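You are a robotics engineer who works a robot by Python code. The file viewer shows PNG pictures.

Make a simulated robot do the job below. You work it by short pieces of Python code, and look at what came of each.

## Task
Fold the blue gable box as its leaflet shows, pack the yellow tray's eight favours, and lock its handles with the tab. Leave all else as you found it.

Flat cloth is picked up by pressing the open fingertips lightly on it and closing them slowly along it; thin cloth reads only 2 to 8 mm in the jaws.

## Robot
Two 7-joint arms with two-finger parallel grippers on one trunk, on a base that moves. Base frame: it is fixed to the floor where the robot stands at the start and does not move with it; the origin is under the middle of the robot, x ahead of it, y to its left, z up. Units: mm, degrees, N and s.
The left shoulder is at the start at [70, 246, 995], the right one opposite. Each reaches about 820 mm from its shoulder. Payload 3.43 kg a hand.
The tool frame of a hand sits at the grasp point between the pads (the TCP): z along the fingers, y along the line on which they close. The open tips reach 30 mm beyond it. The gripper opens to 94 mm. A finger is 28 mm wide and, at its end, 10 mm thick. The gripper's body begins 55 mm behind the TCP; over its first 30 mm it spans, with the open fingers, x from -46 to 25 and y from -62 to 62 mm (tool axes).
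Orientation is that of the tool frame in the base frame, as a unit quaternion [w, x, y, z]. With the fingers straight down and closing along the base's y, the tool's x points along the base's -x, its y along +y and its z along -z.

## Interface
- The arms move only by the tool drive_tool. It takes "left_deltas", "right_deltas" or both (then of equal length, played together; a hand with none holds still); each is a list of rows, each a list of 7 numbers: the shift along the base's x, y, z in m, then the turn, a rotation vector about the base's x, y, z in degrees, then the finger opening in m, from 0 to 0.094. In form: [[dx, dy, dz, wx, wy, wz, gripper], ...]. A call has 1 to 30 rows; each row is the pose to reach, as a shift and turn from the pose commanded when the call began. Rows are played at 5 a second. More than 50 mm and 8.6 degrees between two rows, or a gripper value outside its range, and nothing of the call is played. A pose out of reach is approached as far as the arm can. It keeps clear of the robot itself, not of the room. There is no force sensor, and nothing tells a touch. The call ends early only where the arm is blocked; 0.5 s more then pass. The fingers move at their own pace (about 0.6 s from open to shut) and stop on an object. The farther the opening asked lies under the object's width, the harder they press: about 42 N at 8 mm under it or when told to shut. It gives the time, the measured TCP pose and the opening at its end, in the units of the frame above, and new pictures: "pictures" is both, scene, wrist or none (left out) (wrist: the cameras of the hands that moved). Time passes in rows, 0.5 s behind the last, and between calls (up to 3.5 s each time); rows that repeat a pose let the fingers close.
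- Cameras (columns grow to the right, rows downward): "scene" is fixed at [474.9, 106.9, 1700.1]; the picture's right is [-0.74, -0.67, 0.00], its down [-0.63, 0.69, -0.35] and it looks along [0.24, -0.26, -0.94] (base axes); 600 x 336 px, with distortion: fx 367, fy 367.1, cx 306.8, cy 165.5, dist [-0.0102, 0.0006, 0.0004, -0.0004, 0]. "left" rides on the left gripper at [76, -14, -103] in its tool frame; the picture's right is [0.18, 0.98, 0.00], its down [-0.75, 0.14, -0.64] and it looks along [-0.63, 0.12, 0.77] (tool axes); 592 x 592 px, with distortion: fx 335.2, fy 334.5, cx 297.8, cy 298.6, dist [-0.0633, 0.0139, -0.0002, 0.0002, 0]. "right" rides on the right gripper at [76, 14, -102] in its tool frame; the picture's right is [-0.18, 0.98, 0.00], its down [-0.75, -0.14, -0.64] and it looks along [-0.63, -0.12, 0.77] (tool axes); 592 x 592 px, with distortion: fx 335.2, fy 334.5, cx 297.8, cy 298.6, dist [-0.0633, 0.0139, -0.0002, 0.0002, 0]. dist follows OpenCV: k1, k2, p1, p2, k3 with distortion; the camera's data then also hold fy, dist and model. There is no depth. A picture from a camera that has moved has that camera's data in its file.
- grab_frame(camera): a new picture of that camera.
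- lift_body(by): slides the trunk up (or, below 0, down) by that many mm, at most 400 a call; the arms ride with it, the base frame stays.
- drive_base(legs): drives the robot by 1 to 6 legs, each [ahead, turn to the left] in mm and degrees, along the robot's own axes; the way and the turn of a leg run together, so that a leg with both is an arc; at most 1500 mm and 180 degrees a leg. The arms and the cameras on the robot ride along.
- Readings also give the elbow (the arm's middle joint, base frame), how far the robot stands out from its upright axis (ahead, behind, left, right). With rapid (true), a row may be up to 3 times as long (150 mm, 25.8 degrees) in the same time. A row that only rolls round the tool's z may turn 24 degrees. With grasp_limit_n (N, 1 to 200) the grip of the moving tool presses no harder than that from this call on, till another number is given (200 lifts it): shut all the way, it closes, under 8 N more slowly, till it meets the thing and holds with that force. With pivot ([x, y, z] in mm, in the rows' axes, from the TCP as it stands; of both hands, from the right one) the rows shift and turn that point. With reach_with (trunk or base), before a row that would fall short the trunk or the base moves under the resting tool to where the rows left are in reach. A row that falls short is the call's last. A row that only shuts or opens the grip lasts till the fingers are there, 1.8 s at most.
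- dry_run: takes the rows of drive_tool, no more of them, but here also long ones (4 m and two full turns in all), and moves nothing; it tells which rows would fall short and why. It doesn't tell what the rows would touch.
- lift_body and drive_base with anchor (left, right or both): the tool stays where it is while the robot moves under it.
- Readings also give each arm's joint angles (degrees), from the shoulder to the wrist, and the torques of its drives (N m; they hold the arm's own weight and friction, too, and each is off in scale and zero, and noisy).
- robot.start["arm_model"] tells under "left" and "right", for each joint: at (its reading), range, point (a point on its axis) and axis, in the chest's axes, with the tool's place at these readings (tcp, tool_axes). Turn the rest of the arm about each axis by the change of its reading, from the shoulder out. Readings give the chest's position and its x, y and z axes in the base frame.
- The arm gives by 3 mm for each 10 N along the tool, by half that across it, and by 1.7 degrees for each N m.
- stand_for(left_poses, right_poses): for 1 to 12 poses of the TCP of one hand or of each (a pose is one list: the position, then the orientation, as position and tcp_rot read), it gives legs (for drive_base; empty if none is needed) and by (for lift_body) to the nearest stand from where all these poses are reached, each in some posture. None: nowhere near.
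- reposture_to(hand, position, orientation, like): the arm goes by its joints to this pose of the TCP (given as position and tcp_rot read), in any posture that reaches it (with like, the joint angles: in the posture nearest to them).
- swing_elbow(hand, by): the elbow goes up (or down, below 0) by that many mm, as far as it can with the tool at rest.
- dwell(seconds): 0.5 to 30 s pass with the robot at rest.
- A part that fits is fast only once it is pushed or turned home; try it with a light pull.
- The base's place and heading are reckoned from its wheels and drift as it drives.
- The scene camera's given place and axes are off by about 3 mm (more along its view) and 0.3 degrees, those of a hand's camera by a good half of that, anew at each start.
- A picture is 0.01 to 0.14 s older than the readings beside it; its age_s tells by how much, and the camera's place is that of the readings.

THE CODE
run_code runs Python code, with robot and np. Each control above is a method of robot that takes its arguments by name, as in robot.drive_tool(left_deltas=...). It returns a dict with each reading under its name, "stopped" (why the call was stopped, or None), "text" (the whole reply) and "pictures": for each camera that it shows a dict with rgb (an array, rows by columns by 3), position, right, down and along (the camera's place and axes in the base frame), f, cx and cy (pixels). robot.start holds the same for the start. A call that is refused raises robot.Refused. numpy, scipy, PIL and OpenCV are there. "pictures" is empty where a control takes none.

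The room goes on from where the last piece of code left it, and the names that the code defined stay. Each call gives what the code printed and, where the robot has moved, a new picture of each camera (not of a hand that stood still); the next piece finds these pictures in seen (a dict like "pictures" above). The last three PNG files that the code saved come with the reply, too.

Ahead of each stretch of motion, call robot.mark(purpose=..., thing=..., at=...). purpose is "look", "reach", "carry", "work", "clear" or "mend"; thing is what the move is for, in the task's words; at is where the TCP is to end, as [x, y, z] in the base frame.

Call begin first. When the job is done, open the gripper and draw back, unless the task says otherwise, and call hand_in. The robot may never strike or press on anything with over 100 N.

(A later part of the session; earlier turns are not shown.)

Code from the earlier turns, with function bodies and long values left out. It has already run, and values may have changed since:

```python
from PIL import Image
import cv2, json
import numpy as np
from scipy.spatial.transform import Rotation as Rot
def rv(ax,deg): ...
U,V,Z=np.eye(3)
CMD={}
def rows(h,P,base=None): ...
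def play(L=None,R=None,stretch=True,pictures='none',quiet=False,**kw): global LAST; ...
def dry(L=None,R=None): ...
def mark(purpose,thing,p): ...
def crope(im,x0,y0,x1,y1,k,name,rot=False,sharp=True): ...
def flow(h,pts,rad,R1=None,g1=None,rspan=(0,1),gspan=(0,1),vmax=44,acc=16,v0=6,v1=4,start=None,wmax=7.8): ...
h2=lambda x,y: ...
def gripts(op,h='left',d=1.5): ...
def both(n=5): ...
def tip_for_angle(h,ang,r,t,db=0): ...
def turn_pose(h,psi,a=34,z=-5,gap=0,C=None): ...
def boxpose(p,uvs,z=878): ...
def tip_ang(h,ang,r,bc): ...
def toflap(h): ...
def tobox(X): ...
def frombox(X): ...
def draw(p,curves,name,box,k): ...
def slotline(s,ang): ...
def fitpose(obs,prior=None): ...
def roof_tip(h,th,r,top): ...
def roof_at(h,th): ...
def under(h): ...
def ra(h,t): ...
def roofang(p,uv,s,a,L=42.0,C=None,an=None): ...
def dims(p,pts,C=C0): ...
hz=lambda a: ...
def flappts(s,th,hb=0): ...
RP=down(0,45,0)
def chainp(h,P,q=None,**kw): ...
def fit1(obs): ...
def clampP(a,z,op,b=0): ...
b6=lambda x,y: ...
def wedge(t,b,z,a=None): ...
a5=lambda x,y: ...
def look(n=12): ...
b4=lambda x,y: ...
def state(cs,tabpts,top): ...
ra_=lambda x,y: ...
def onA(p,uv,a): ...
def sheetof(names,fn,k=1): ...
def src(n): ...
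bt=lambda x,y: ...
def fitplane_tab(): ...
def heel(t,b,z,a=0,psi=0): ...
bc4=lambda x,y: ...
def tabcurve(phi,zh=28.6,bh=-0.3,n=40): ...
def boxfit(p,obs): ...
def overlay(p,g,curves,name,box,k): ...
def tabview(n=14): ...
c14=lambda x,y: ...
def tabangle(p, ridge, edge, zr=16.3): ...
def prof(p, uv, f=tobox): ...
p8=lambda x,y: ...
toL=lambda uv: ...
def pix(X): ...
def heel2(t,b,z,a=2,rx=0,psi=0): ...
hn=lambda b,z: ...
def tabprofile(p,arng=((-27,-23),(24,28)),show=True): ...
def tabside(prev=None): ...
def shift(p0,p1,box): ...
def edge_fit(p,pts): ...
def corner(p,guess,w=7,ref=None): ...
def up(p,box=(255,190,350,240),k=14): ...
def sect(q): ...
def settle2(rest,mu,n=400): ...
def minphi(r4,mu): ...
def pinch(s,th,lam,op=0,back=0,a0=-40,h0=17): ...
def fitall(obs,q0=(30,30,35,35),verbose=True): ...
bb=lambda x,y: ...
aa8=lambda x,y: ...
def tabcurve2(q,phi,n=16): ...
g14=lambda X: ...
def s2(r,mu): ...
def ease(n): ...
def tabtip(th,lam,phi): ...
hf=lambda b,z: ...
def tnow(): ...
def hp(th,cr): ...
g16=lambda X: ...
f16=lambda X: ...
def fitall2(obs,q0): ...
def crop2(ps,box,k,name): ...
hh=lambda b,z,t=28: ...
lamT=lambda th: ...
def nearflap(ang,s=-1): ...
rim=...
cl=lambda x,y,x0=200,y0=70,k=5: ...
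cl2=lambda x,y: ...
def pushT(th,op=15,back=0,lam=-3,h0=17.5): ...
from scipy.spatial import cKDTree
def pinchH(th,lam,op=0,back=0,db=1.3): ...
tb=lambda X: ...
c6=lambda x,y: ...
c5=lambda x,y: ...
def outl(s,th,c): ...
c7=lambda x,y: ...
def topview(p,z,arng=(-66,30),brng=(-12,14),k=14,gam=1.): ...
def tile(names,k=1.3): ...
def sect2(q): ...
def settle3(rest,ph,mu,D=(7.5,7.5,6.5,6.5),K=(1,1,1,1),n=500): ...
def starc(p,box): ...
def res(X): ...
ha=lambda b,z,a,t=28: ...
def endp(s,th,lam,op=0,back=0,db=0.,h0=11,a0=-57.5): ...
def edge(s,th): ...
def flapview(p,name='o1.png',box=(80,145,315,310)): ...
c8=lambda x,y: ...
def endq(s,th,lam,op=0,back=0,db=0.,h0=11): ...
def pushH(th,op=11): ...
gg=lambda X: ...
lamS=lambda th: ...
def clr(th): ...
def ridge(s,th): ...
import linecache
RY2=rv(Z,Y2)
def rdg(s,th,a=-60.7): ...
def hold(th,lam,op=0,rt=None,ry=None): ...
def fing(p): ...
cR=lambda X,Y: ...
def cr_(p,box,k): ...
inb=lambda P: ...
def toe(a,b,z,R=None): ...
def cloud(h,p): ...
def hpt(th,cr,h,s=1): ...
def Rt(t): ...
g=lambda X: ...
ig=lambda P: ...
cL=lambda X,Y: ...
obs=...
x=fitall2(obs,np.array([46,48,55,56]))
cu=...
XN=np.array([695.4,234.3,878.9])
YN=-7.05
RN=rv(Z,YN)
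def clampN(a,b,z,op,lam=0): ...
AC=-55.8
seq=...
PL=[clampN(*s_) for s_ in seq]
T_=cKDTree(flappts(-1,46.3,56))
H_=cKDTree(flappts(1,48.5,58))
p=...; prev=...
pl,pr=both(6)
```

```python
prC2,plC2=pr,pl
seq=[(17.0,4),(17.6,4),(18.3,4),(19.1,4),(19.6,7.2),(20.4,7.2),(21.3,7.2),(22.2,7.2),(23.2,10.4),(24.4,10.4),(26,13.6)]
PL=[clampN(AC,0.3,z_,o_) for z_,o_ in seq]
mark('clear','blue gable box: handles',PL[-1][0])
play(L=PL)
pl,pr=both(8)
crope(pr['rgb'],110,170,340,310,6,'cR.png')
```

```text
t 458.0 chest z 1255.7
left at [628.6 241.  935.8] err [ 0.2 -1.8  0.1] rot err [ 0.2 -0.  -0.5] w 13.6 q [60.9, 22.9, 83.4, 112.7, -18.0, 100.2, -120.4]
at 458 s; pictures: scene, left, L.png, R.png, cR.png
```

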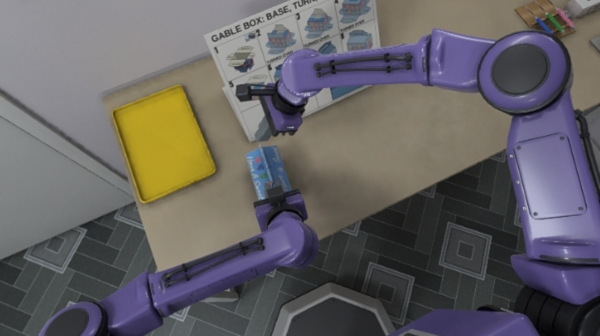

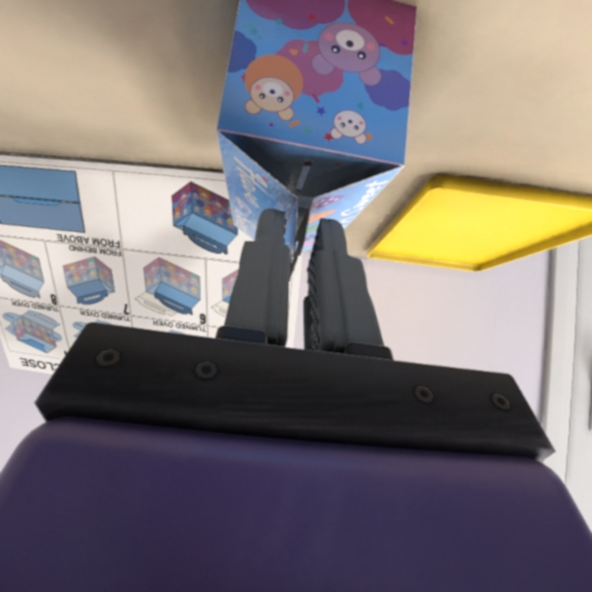

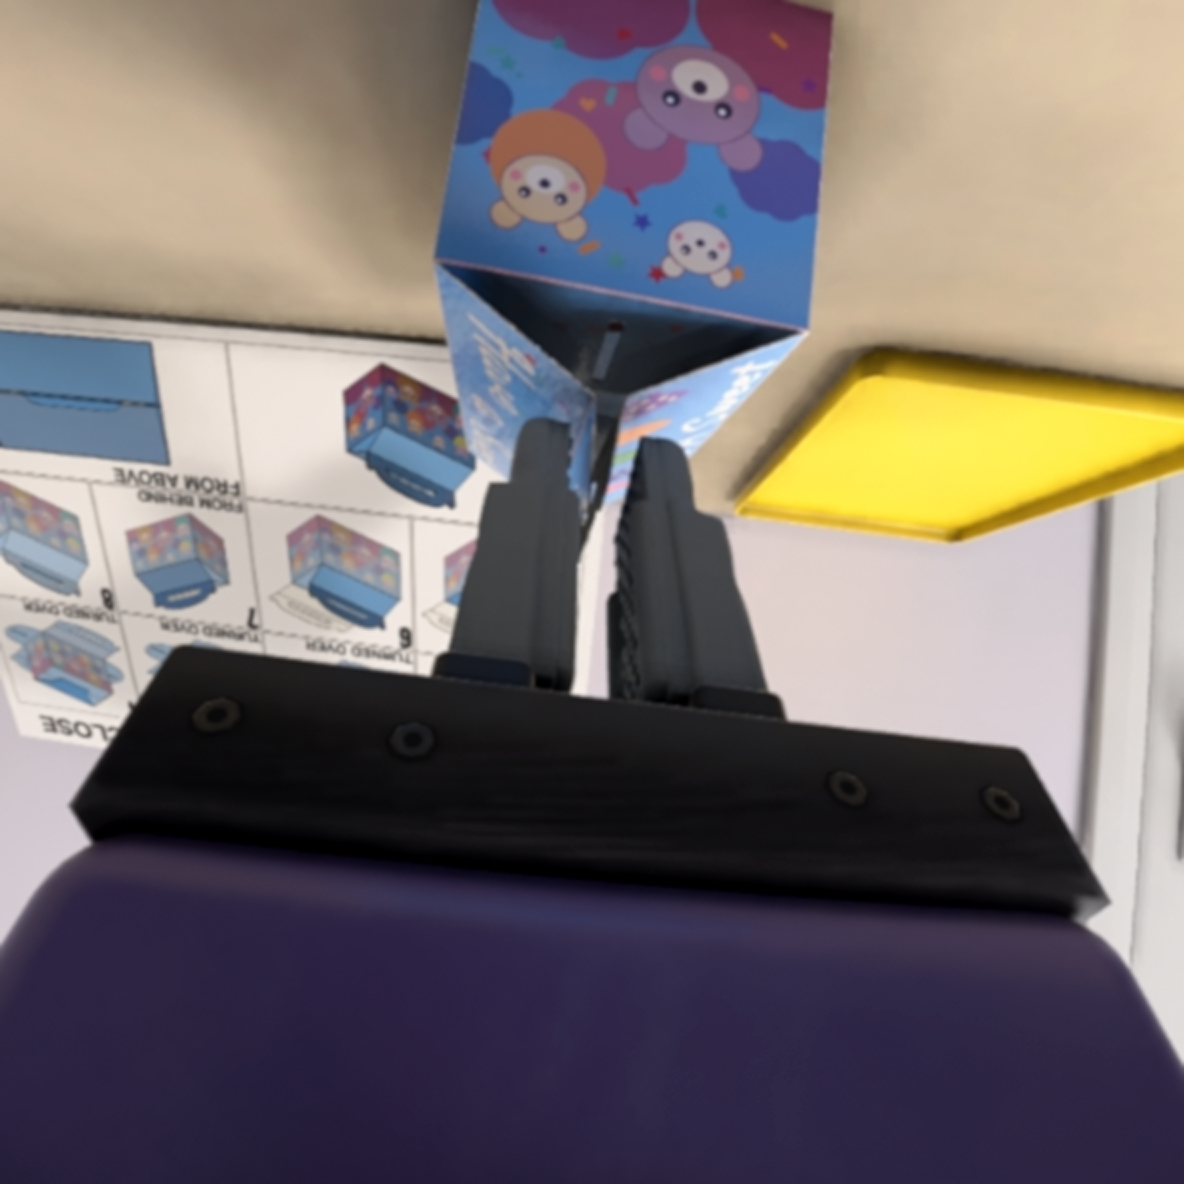

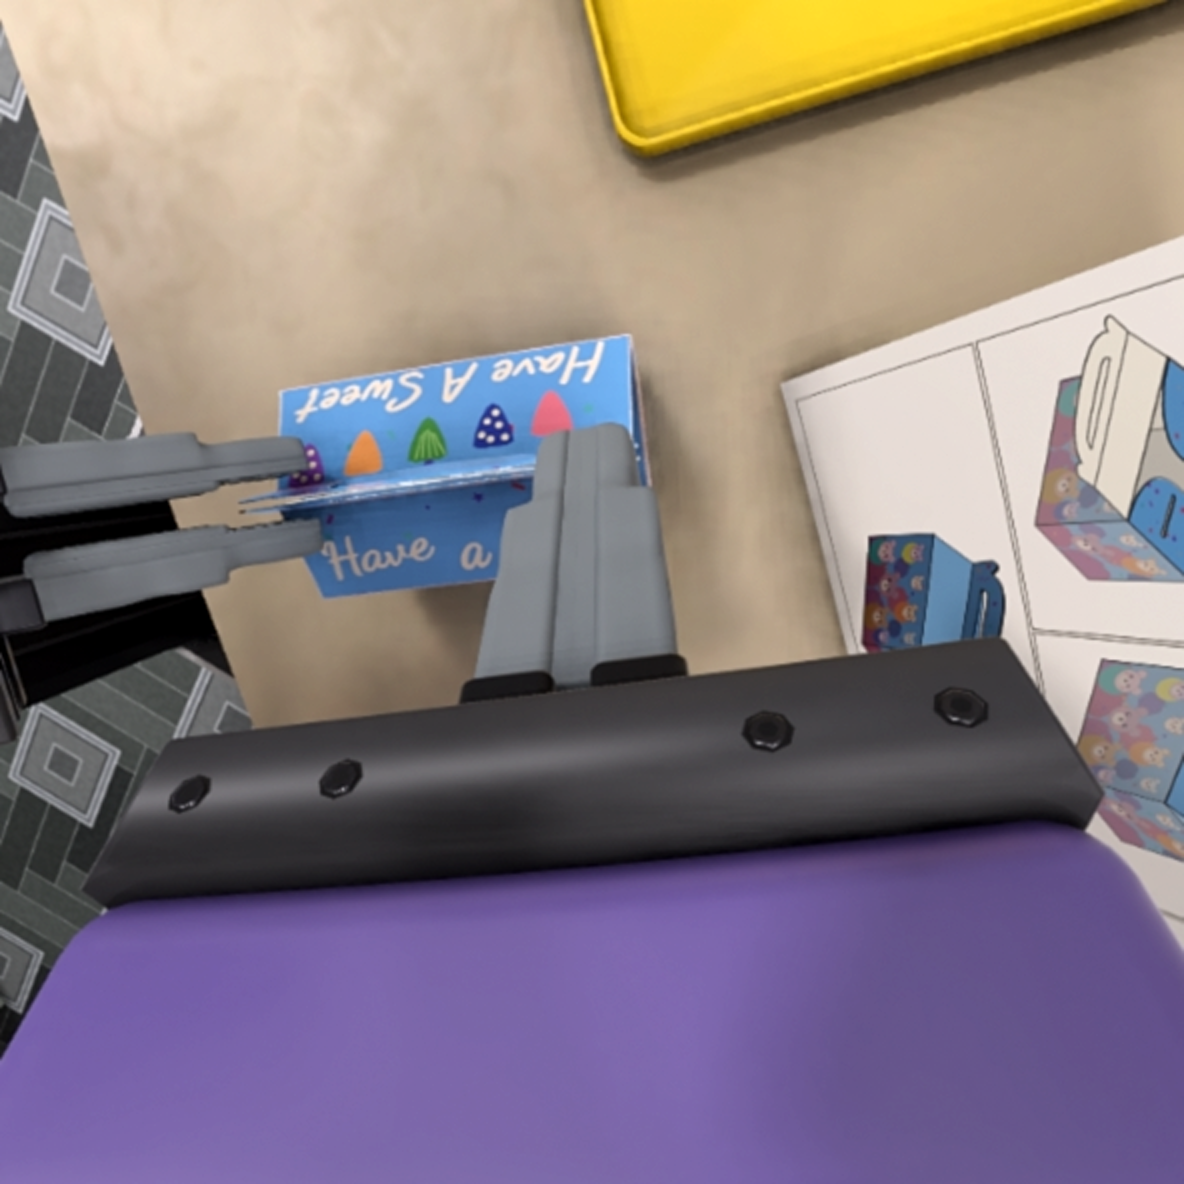

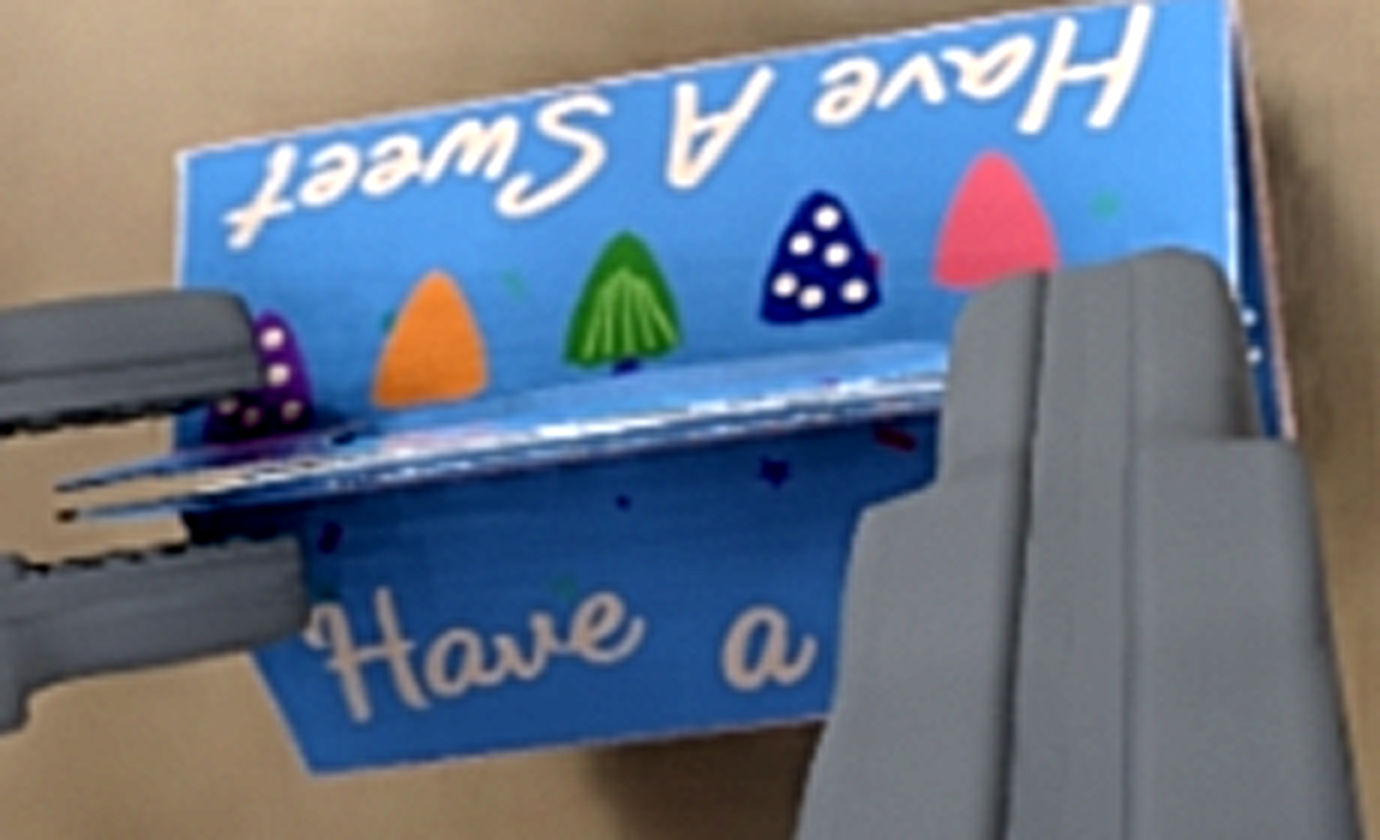

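```python
cR=lambda X,Y:cl(X,Y,110,170,6)
crope(pl['rgb'],275,180,335,290,10,'c.png')
obs=[(pl,('box',-63.6,-38.75,0),h2(436,259)),(pl,('box',-63.6,38.75,0),h2(808,333)),(pl,('box',-63.6,38.75,-79.3),h2(833,14)),(pl,('h',-1,-60.7,0),h2(595,396)),(pl,('h',1,-60.7,0),h2(623,396)),
(pr,('box',63.6,38.75,0),h2(632,334)),(pr,('box',-63.6,38.75,0),cR(181,153)),(pr,('box',-63.6,-38.75,0),cR(312,775)),(pr,('h',1,-62.3,19.5),cR(57,489)),(pr,('h',-1,-62.3,19.5),cR(60,517)),(pr,('h',1,62.3,19.5),cR(1252,317)),(pr,('h',-1,62.3,19.5),cR(1256,354))]
x=fitall2(obs,np.array([60,60,56,57]))
Q=rv(Z,x[3])*rv(U,x[8])*rv(V,x[9])
print(sect2(np.r_[x[4:8],106]))
Image.fromarray(np.vstack([topview(prC2,27.5),topview(pr,31)])).save('a.png')
```

```text
box [695.6 232.8 879.7  -7. ] roll,pitch [ 0.6 -0.2] roofs [58.8 60.6] creases [54.9 59.3] sd [0.4 0.4 1.5 1.4 0.2 0.3] cams [0.2, -0.2, 0.3, -0.0, -0.0, -0.0, -0.2, 0.2, -0.4, 0.0, -0.0, -0.0] max 1.9
(array([0.6, 1.2, 4.4]), array([ 4.8, 38.5,  1.3]), array([ 2.6, 10.6,  5. ]))
at 458 s; pictures: c.png, a.png
```

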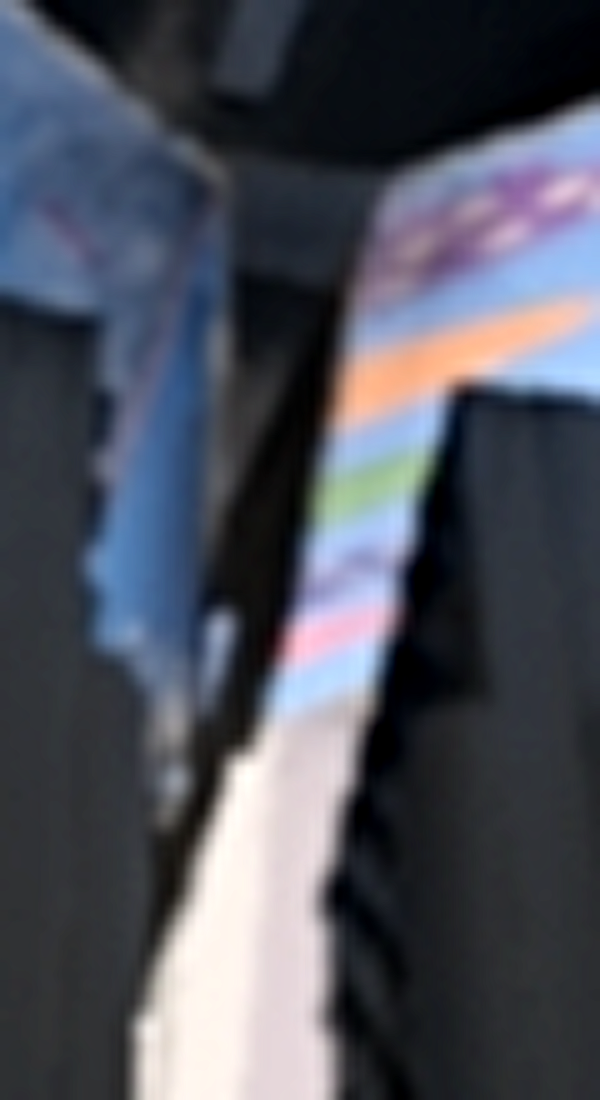

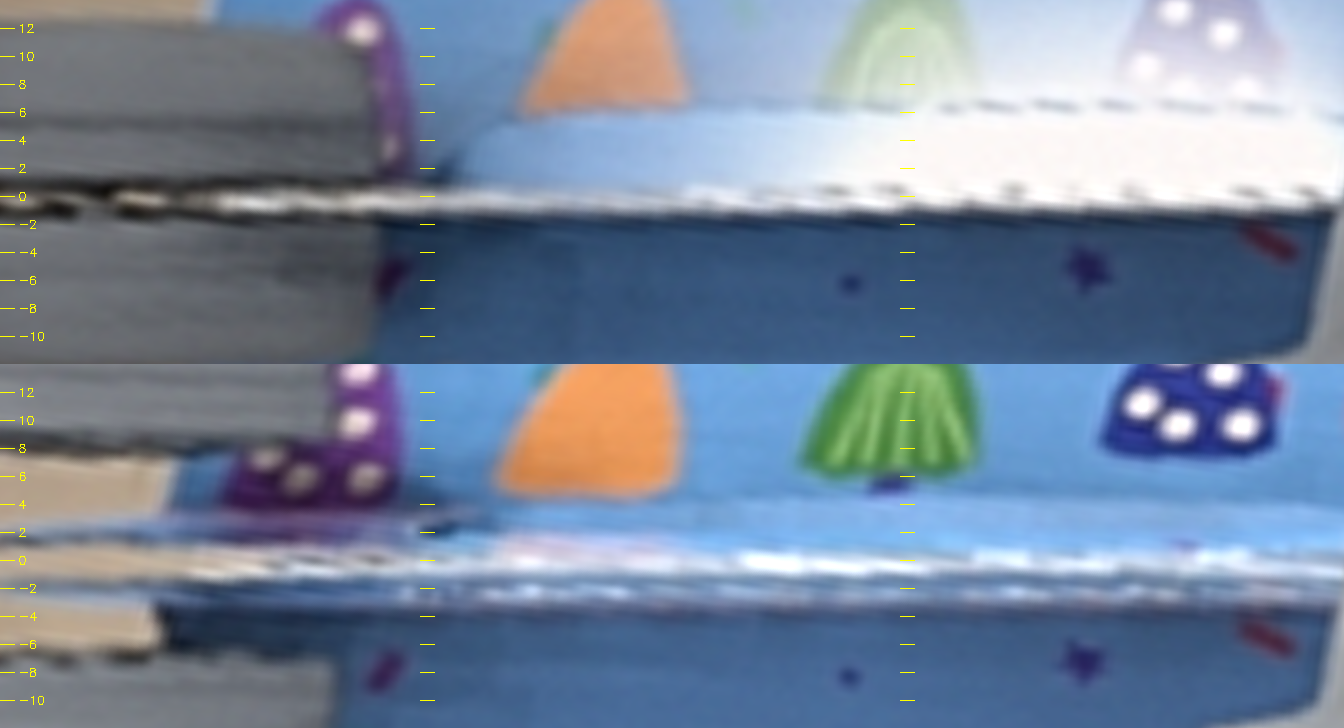

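```python
pE=clampN(-135,0,92,94)
PL=flow('left',[clampN(-68,0.5,37,0)[0],pE[0]],[(6,10)],R1=pE[1],g1=94,gspan=(0,.9),vmax=20,acc=6,v0=3)
pF=toe(35,-45,165,Rt(28))
PR=flow('right',[toe(52,0,115,Rt(28))[0],pF[0]],[(12,12)],R1=pF[1],g1=94,gspan=(.1,1),vmax=18,acc=6,v0=3)
T_=cKDTree(np.vstack([flappts(-1,59,55),flappts(1,60.6,59)]))
print([T_.query(np.vstack(cloud('left',p)))[0].min().round(1).item() for p in PL],[round(p[2]) for p in PL])
print([T_.query(np.vstack(cloud('right',p)))[0].min().round(1).item() for p in PR])
print('right max u',max((p[0]+p[1].apply(np.vstack(gripts(max(p[2],1),'right'))))[:,0].max() for p in PR).round(),'hands',cKDTree(np.vstack(cloud('left',PL[-1]))).query(np.vstack(cloud('right',PR[-1])))[0].min().round())
rl=robot.dry_run(left_deltas=rows('left',PL));rr_=robot.dry_run(right_deltas=rows('right',PR));print(rl['text'],rr_['text'])
if 'every row' in rl['text'] and 'every row' in rr_['text']:
    mark('clear','blue gable box',pE[0])
    play(L=PL,R=PR)
    plE,prE=both(8)
```

```text
[6.9, 12.9, 28.2, 48.6, 68.0, 83.2, 93.2, 98.4] [19, 29, 44, 61, 77, 89, 94, 94]
[39.4, 48.0, 60.0, 74.8, 88.8, 100.8, 109.8, 115.5]
right max u 798.0 hands 106.0
every row is in reach every row is in reach
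t 460.1 chest z 1255.0
left at [ 549.9  251.4 1002.8] err [ 0.1 -0.8  1.1] rot err [ 0.  -0.2 -0.6] w 93.4 q [70.3, 23.2, 79.6, 131.0, -21.3, 121.0, -121.7]
right at [ 720.3  159.2 1064.6] err [-1.8 -0.3  0.5] rot err [ 0.3 -0.3 -0.1] w 94.2 q [123.7, 30.3, 40.6, 94.2, -19.1, -49.3, 134.1]
at 460 s; pictures: scene, right, left, L.png, R.png
```

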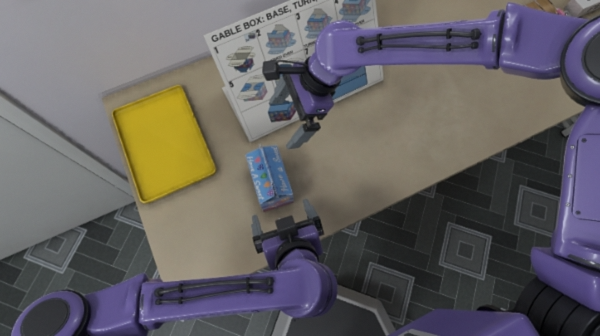

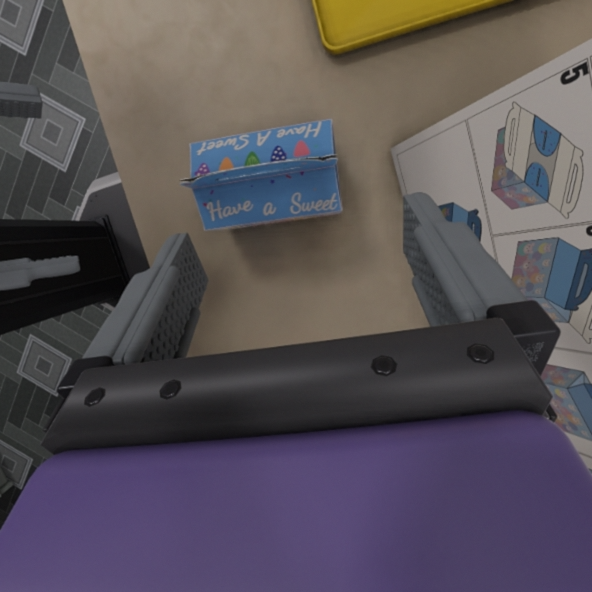

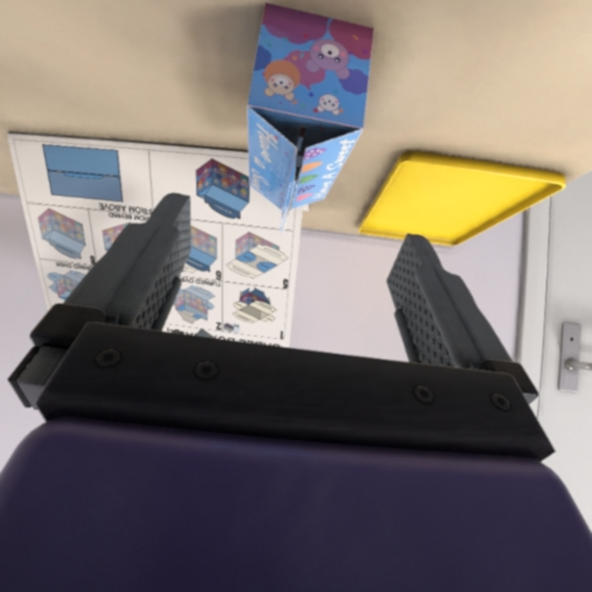

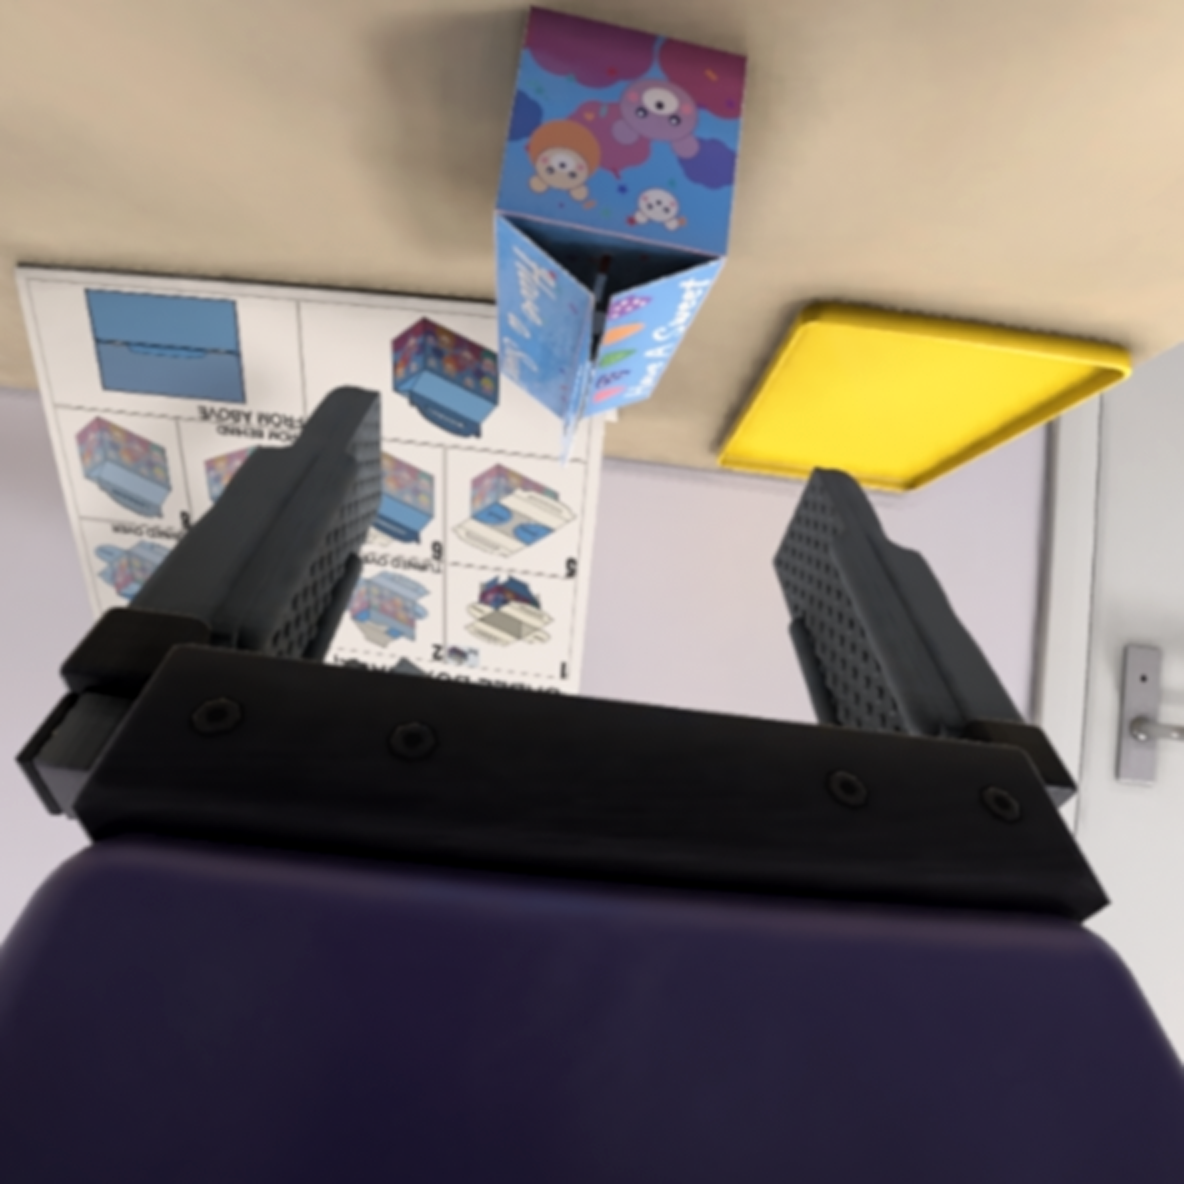

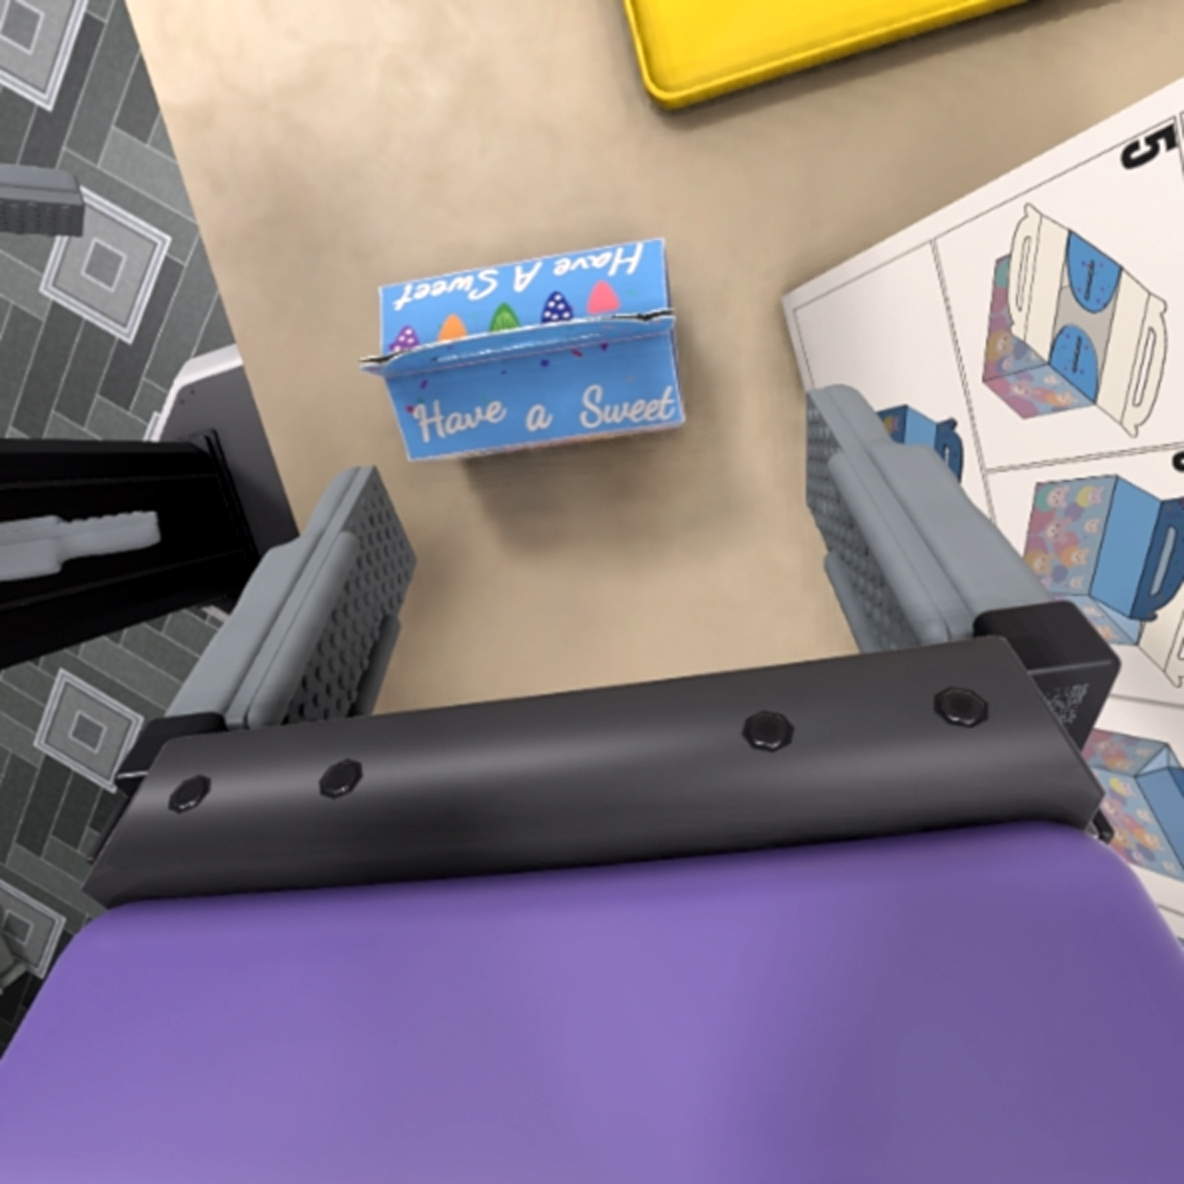

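```python
crope(plE['rgb'],240,95,375,240,7,'a.png',rot=True)
crope(prE['rgb'],170,105,355,240,7,'b.png')
s0=robot.start['pictures']['scene']['rgb'];s1=robot.grab_frame(camera='scene')['pictures']['scene']['rgb']
Image.fromarray(cv2.resize(np.vstack([s0,s1]),None,fx=2,fy=2,interpolation=cv2.INTER_CUBIC)).save('c.png')
obs=[(plE,('box',-63.6,-38.75,0),h2(497,210)),(plE,('box',-63.6,38.75,0),h2(726,256)),(plE,('box',-63.6,38.75,-79.3),h2(746,56)),(plE,('box',-63.6,-38.75,-79.3),h2(532,7)),(plE,('h',-1,-60.7,0),h2(592,290)),(plE,('h',1,-60.7,0),h2(609,294)),
(prE,('box',63.6,38.75,0),h2(664,238)),(prE,('box',-63.6,38.75,0),h2(379,285)),(prE,('box',-63.6,-38.75,0),h2(409,461)),(prE,('box',63.6,-38.75,0),h2(685,423))]
x=fitall2(obs,np.array([59,60,55,59]));print(sect2(np.r_[x[4:6],55,58.5,106])[2])
```

```text
box [694.5 233.2 881.5  -7.1] roll,pitch [ 0.6 -0.7] roofs [59.8 60.6] creases [55. 59.] sd [ 0.7  0.7 60.  60.   0.3  0.4] cams [-0.1, -0.2, 0.8, -0.1, -0.1, -0.2, 0.1, 0.2, -1.0, -0.1, -0.1, 0.1] max 2.6
[3.3 9.8 4.6]
at 460 s; pictures: a.png, b.png, c.png
```

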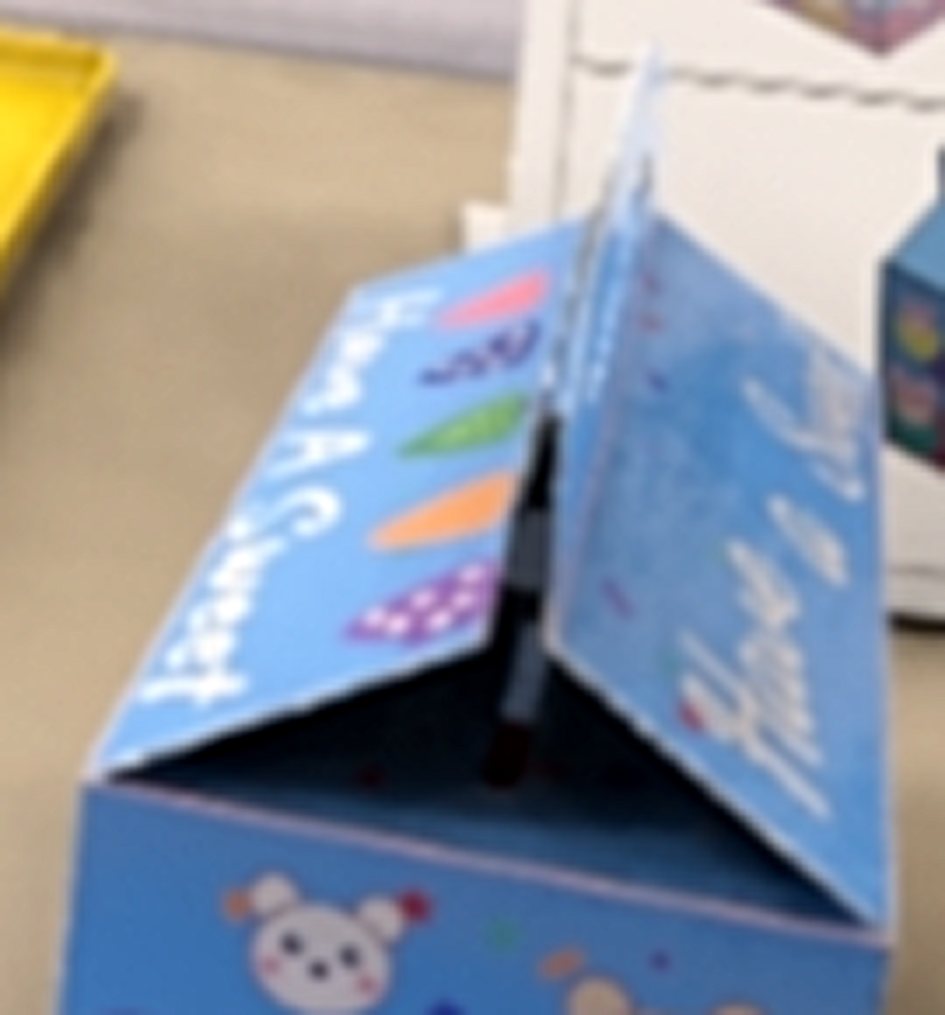

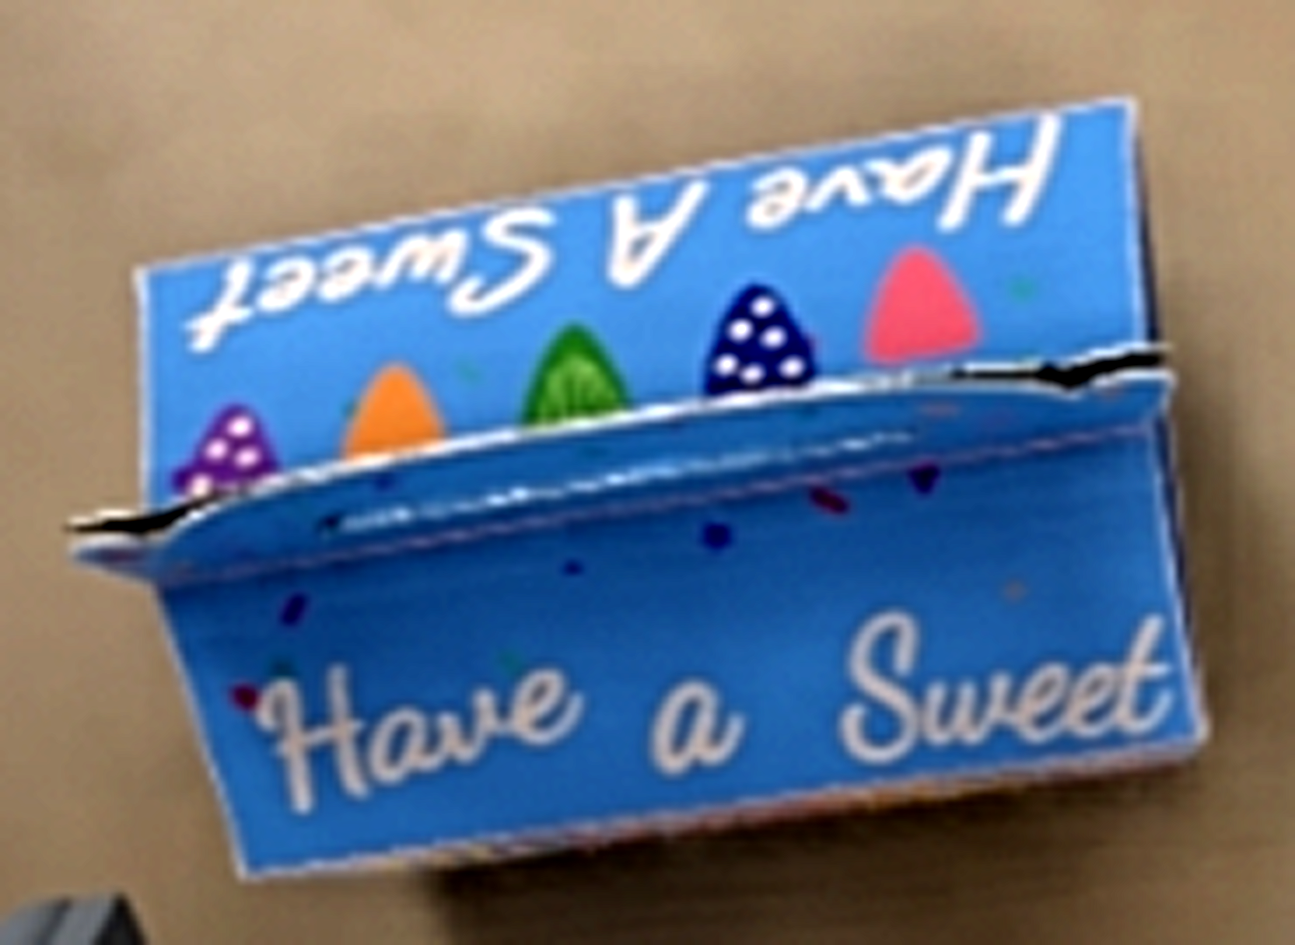

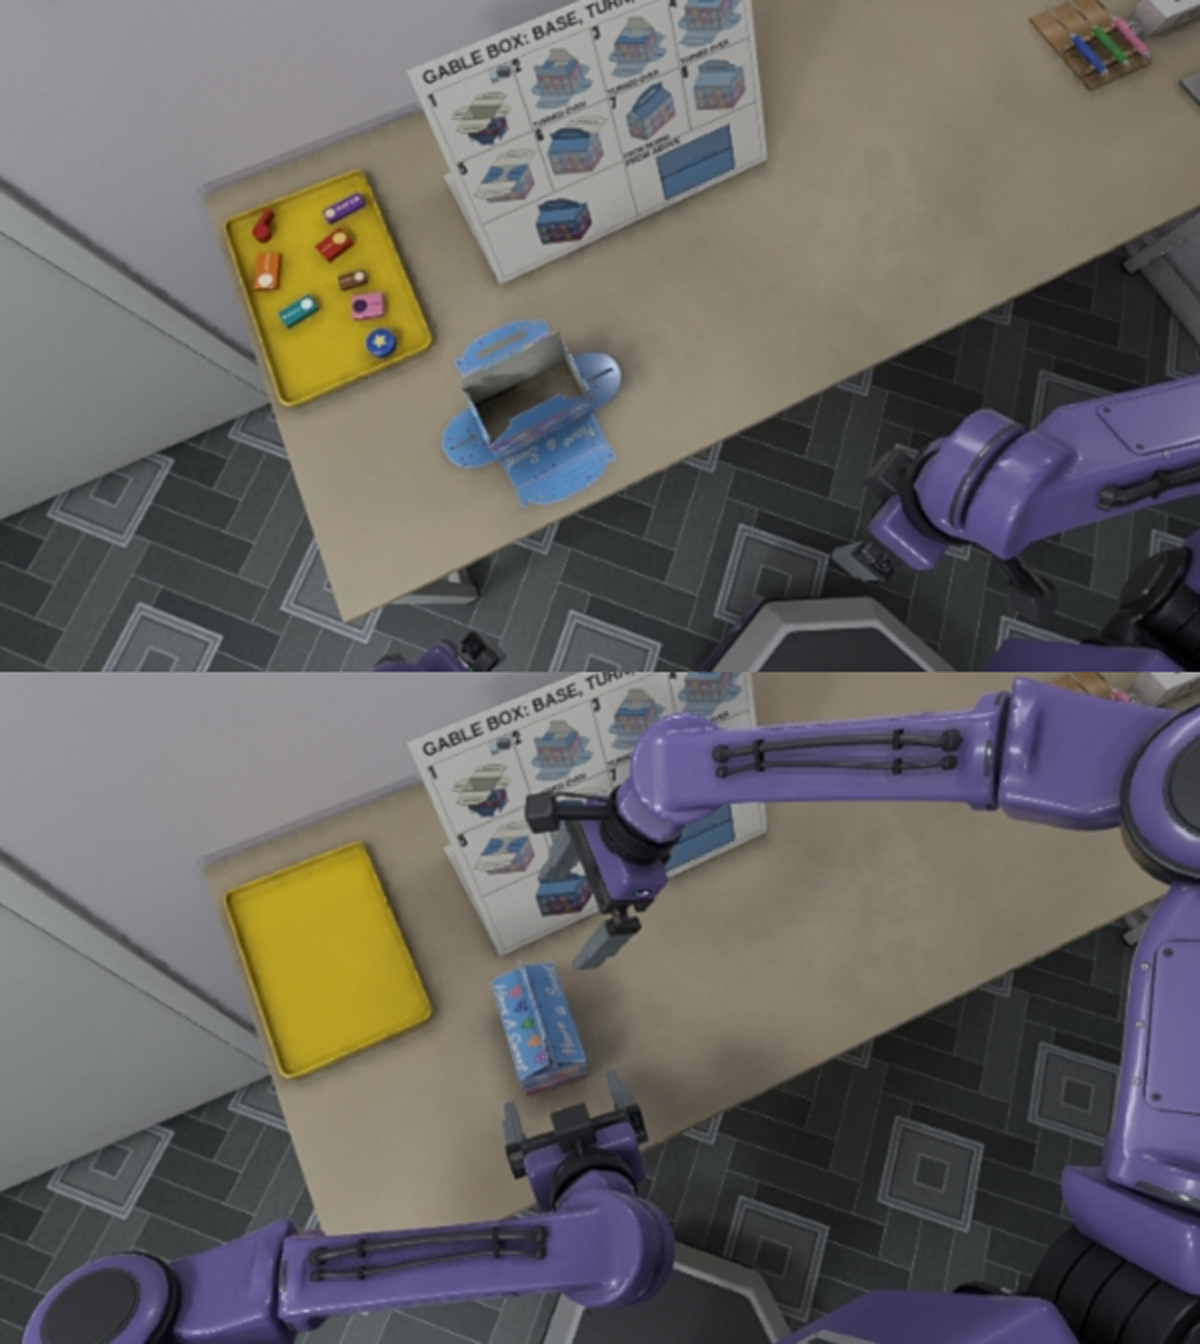

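Request:
hand_in()

```text
Handed in.
```

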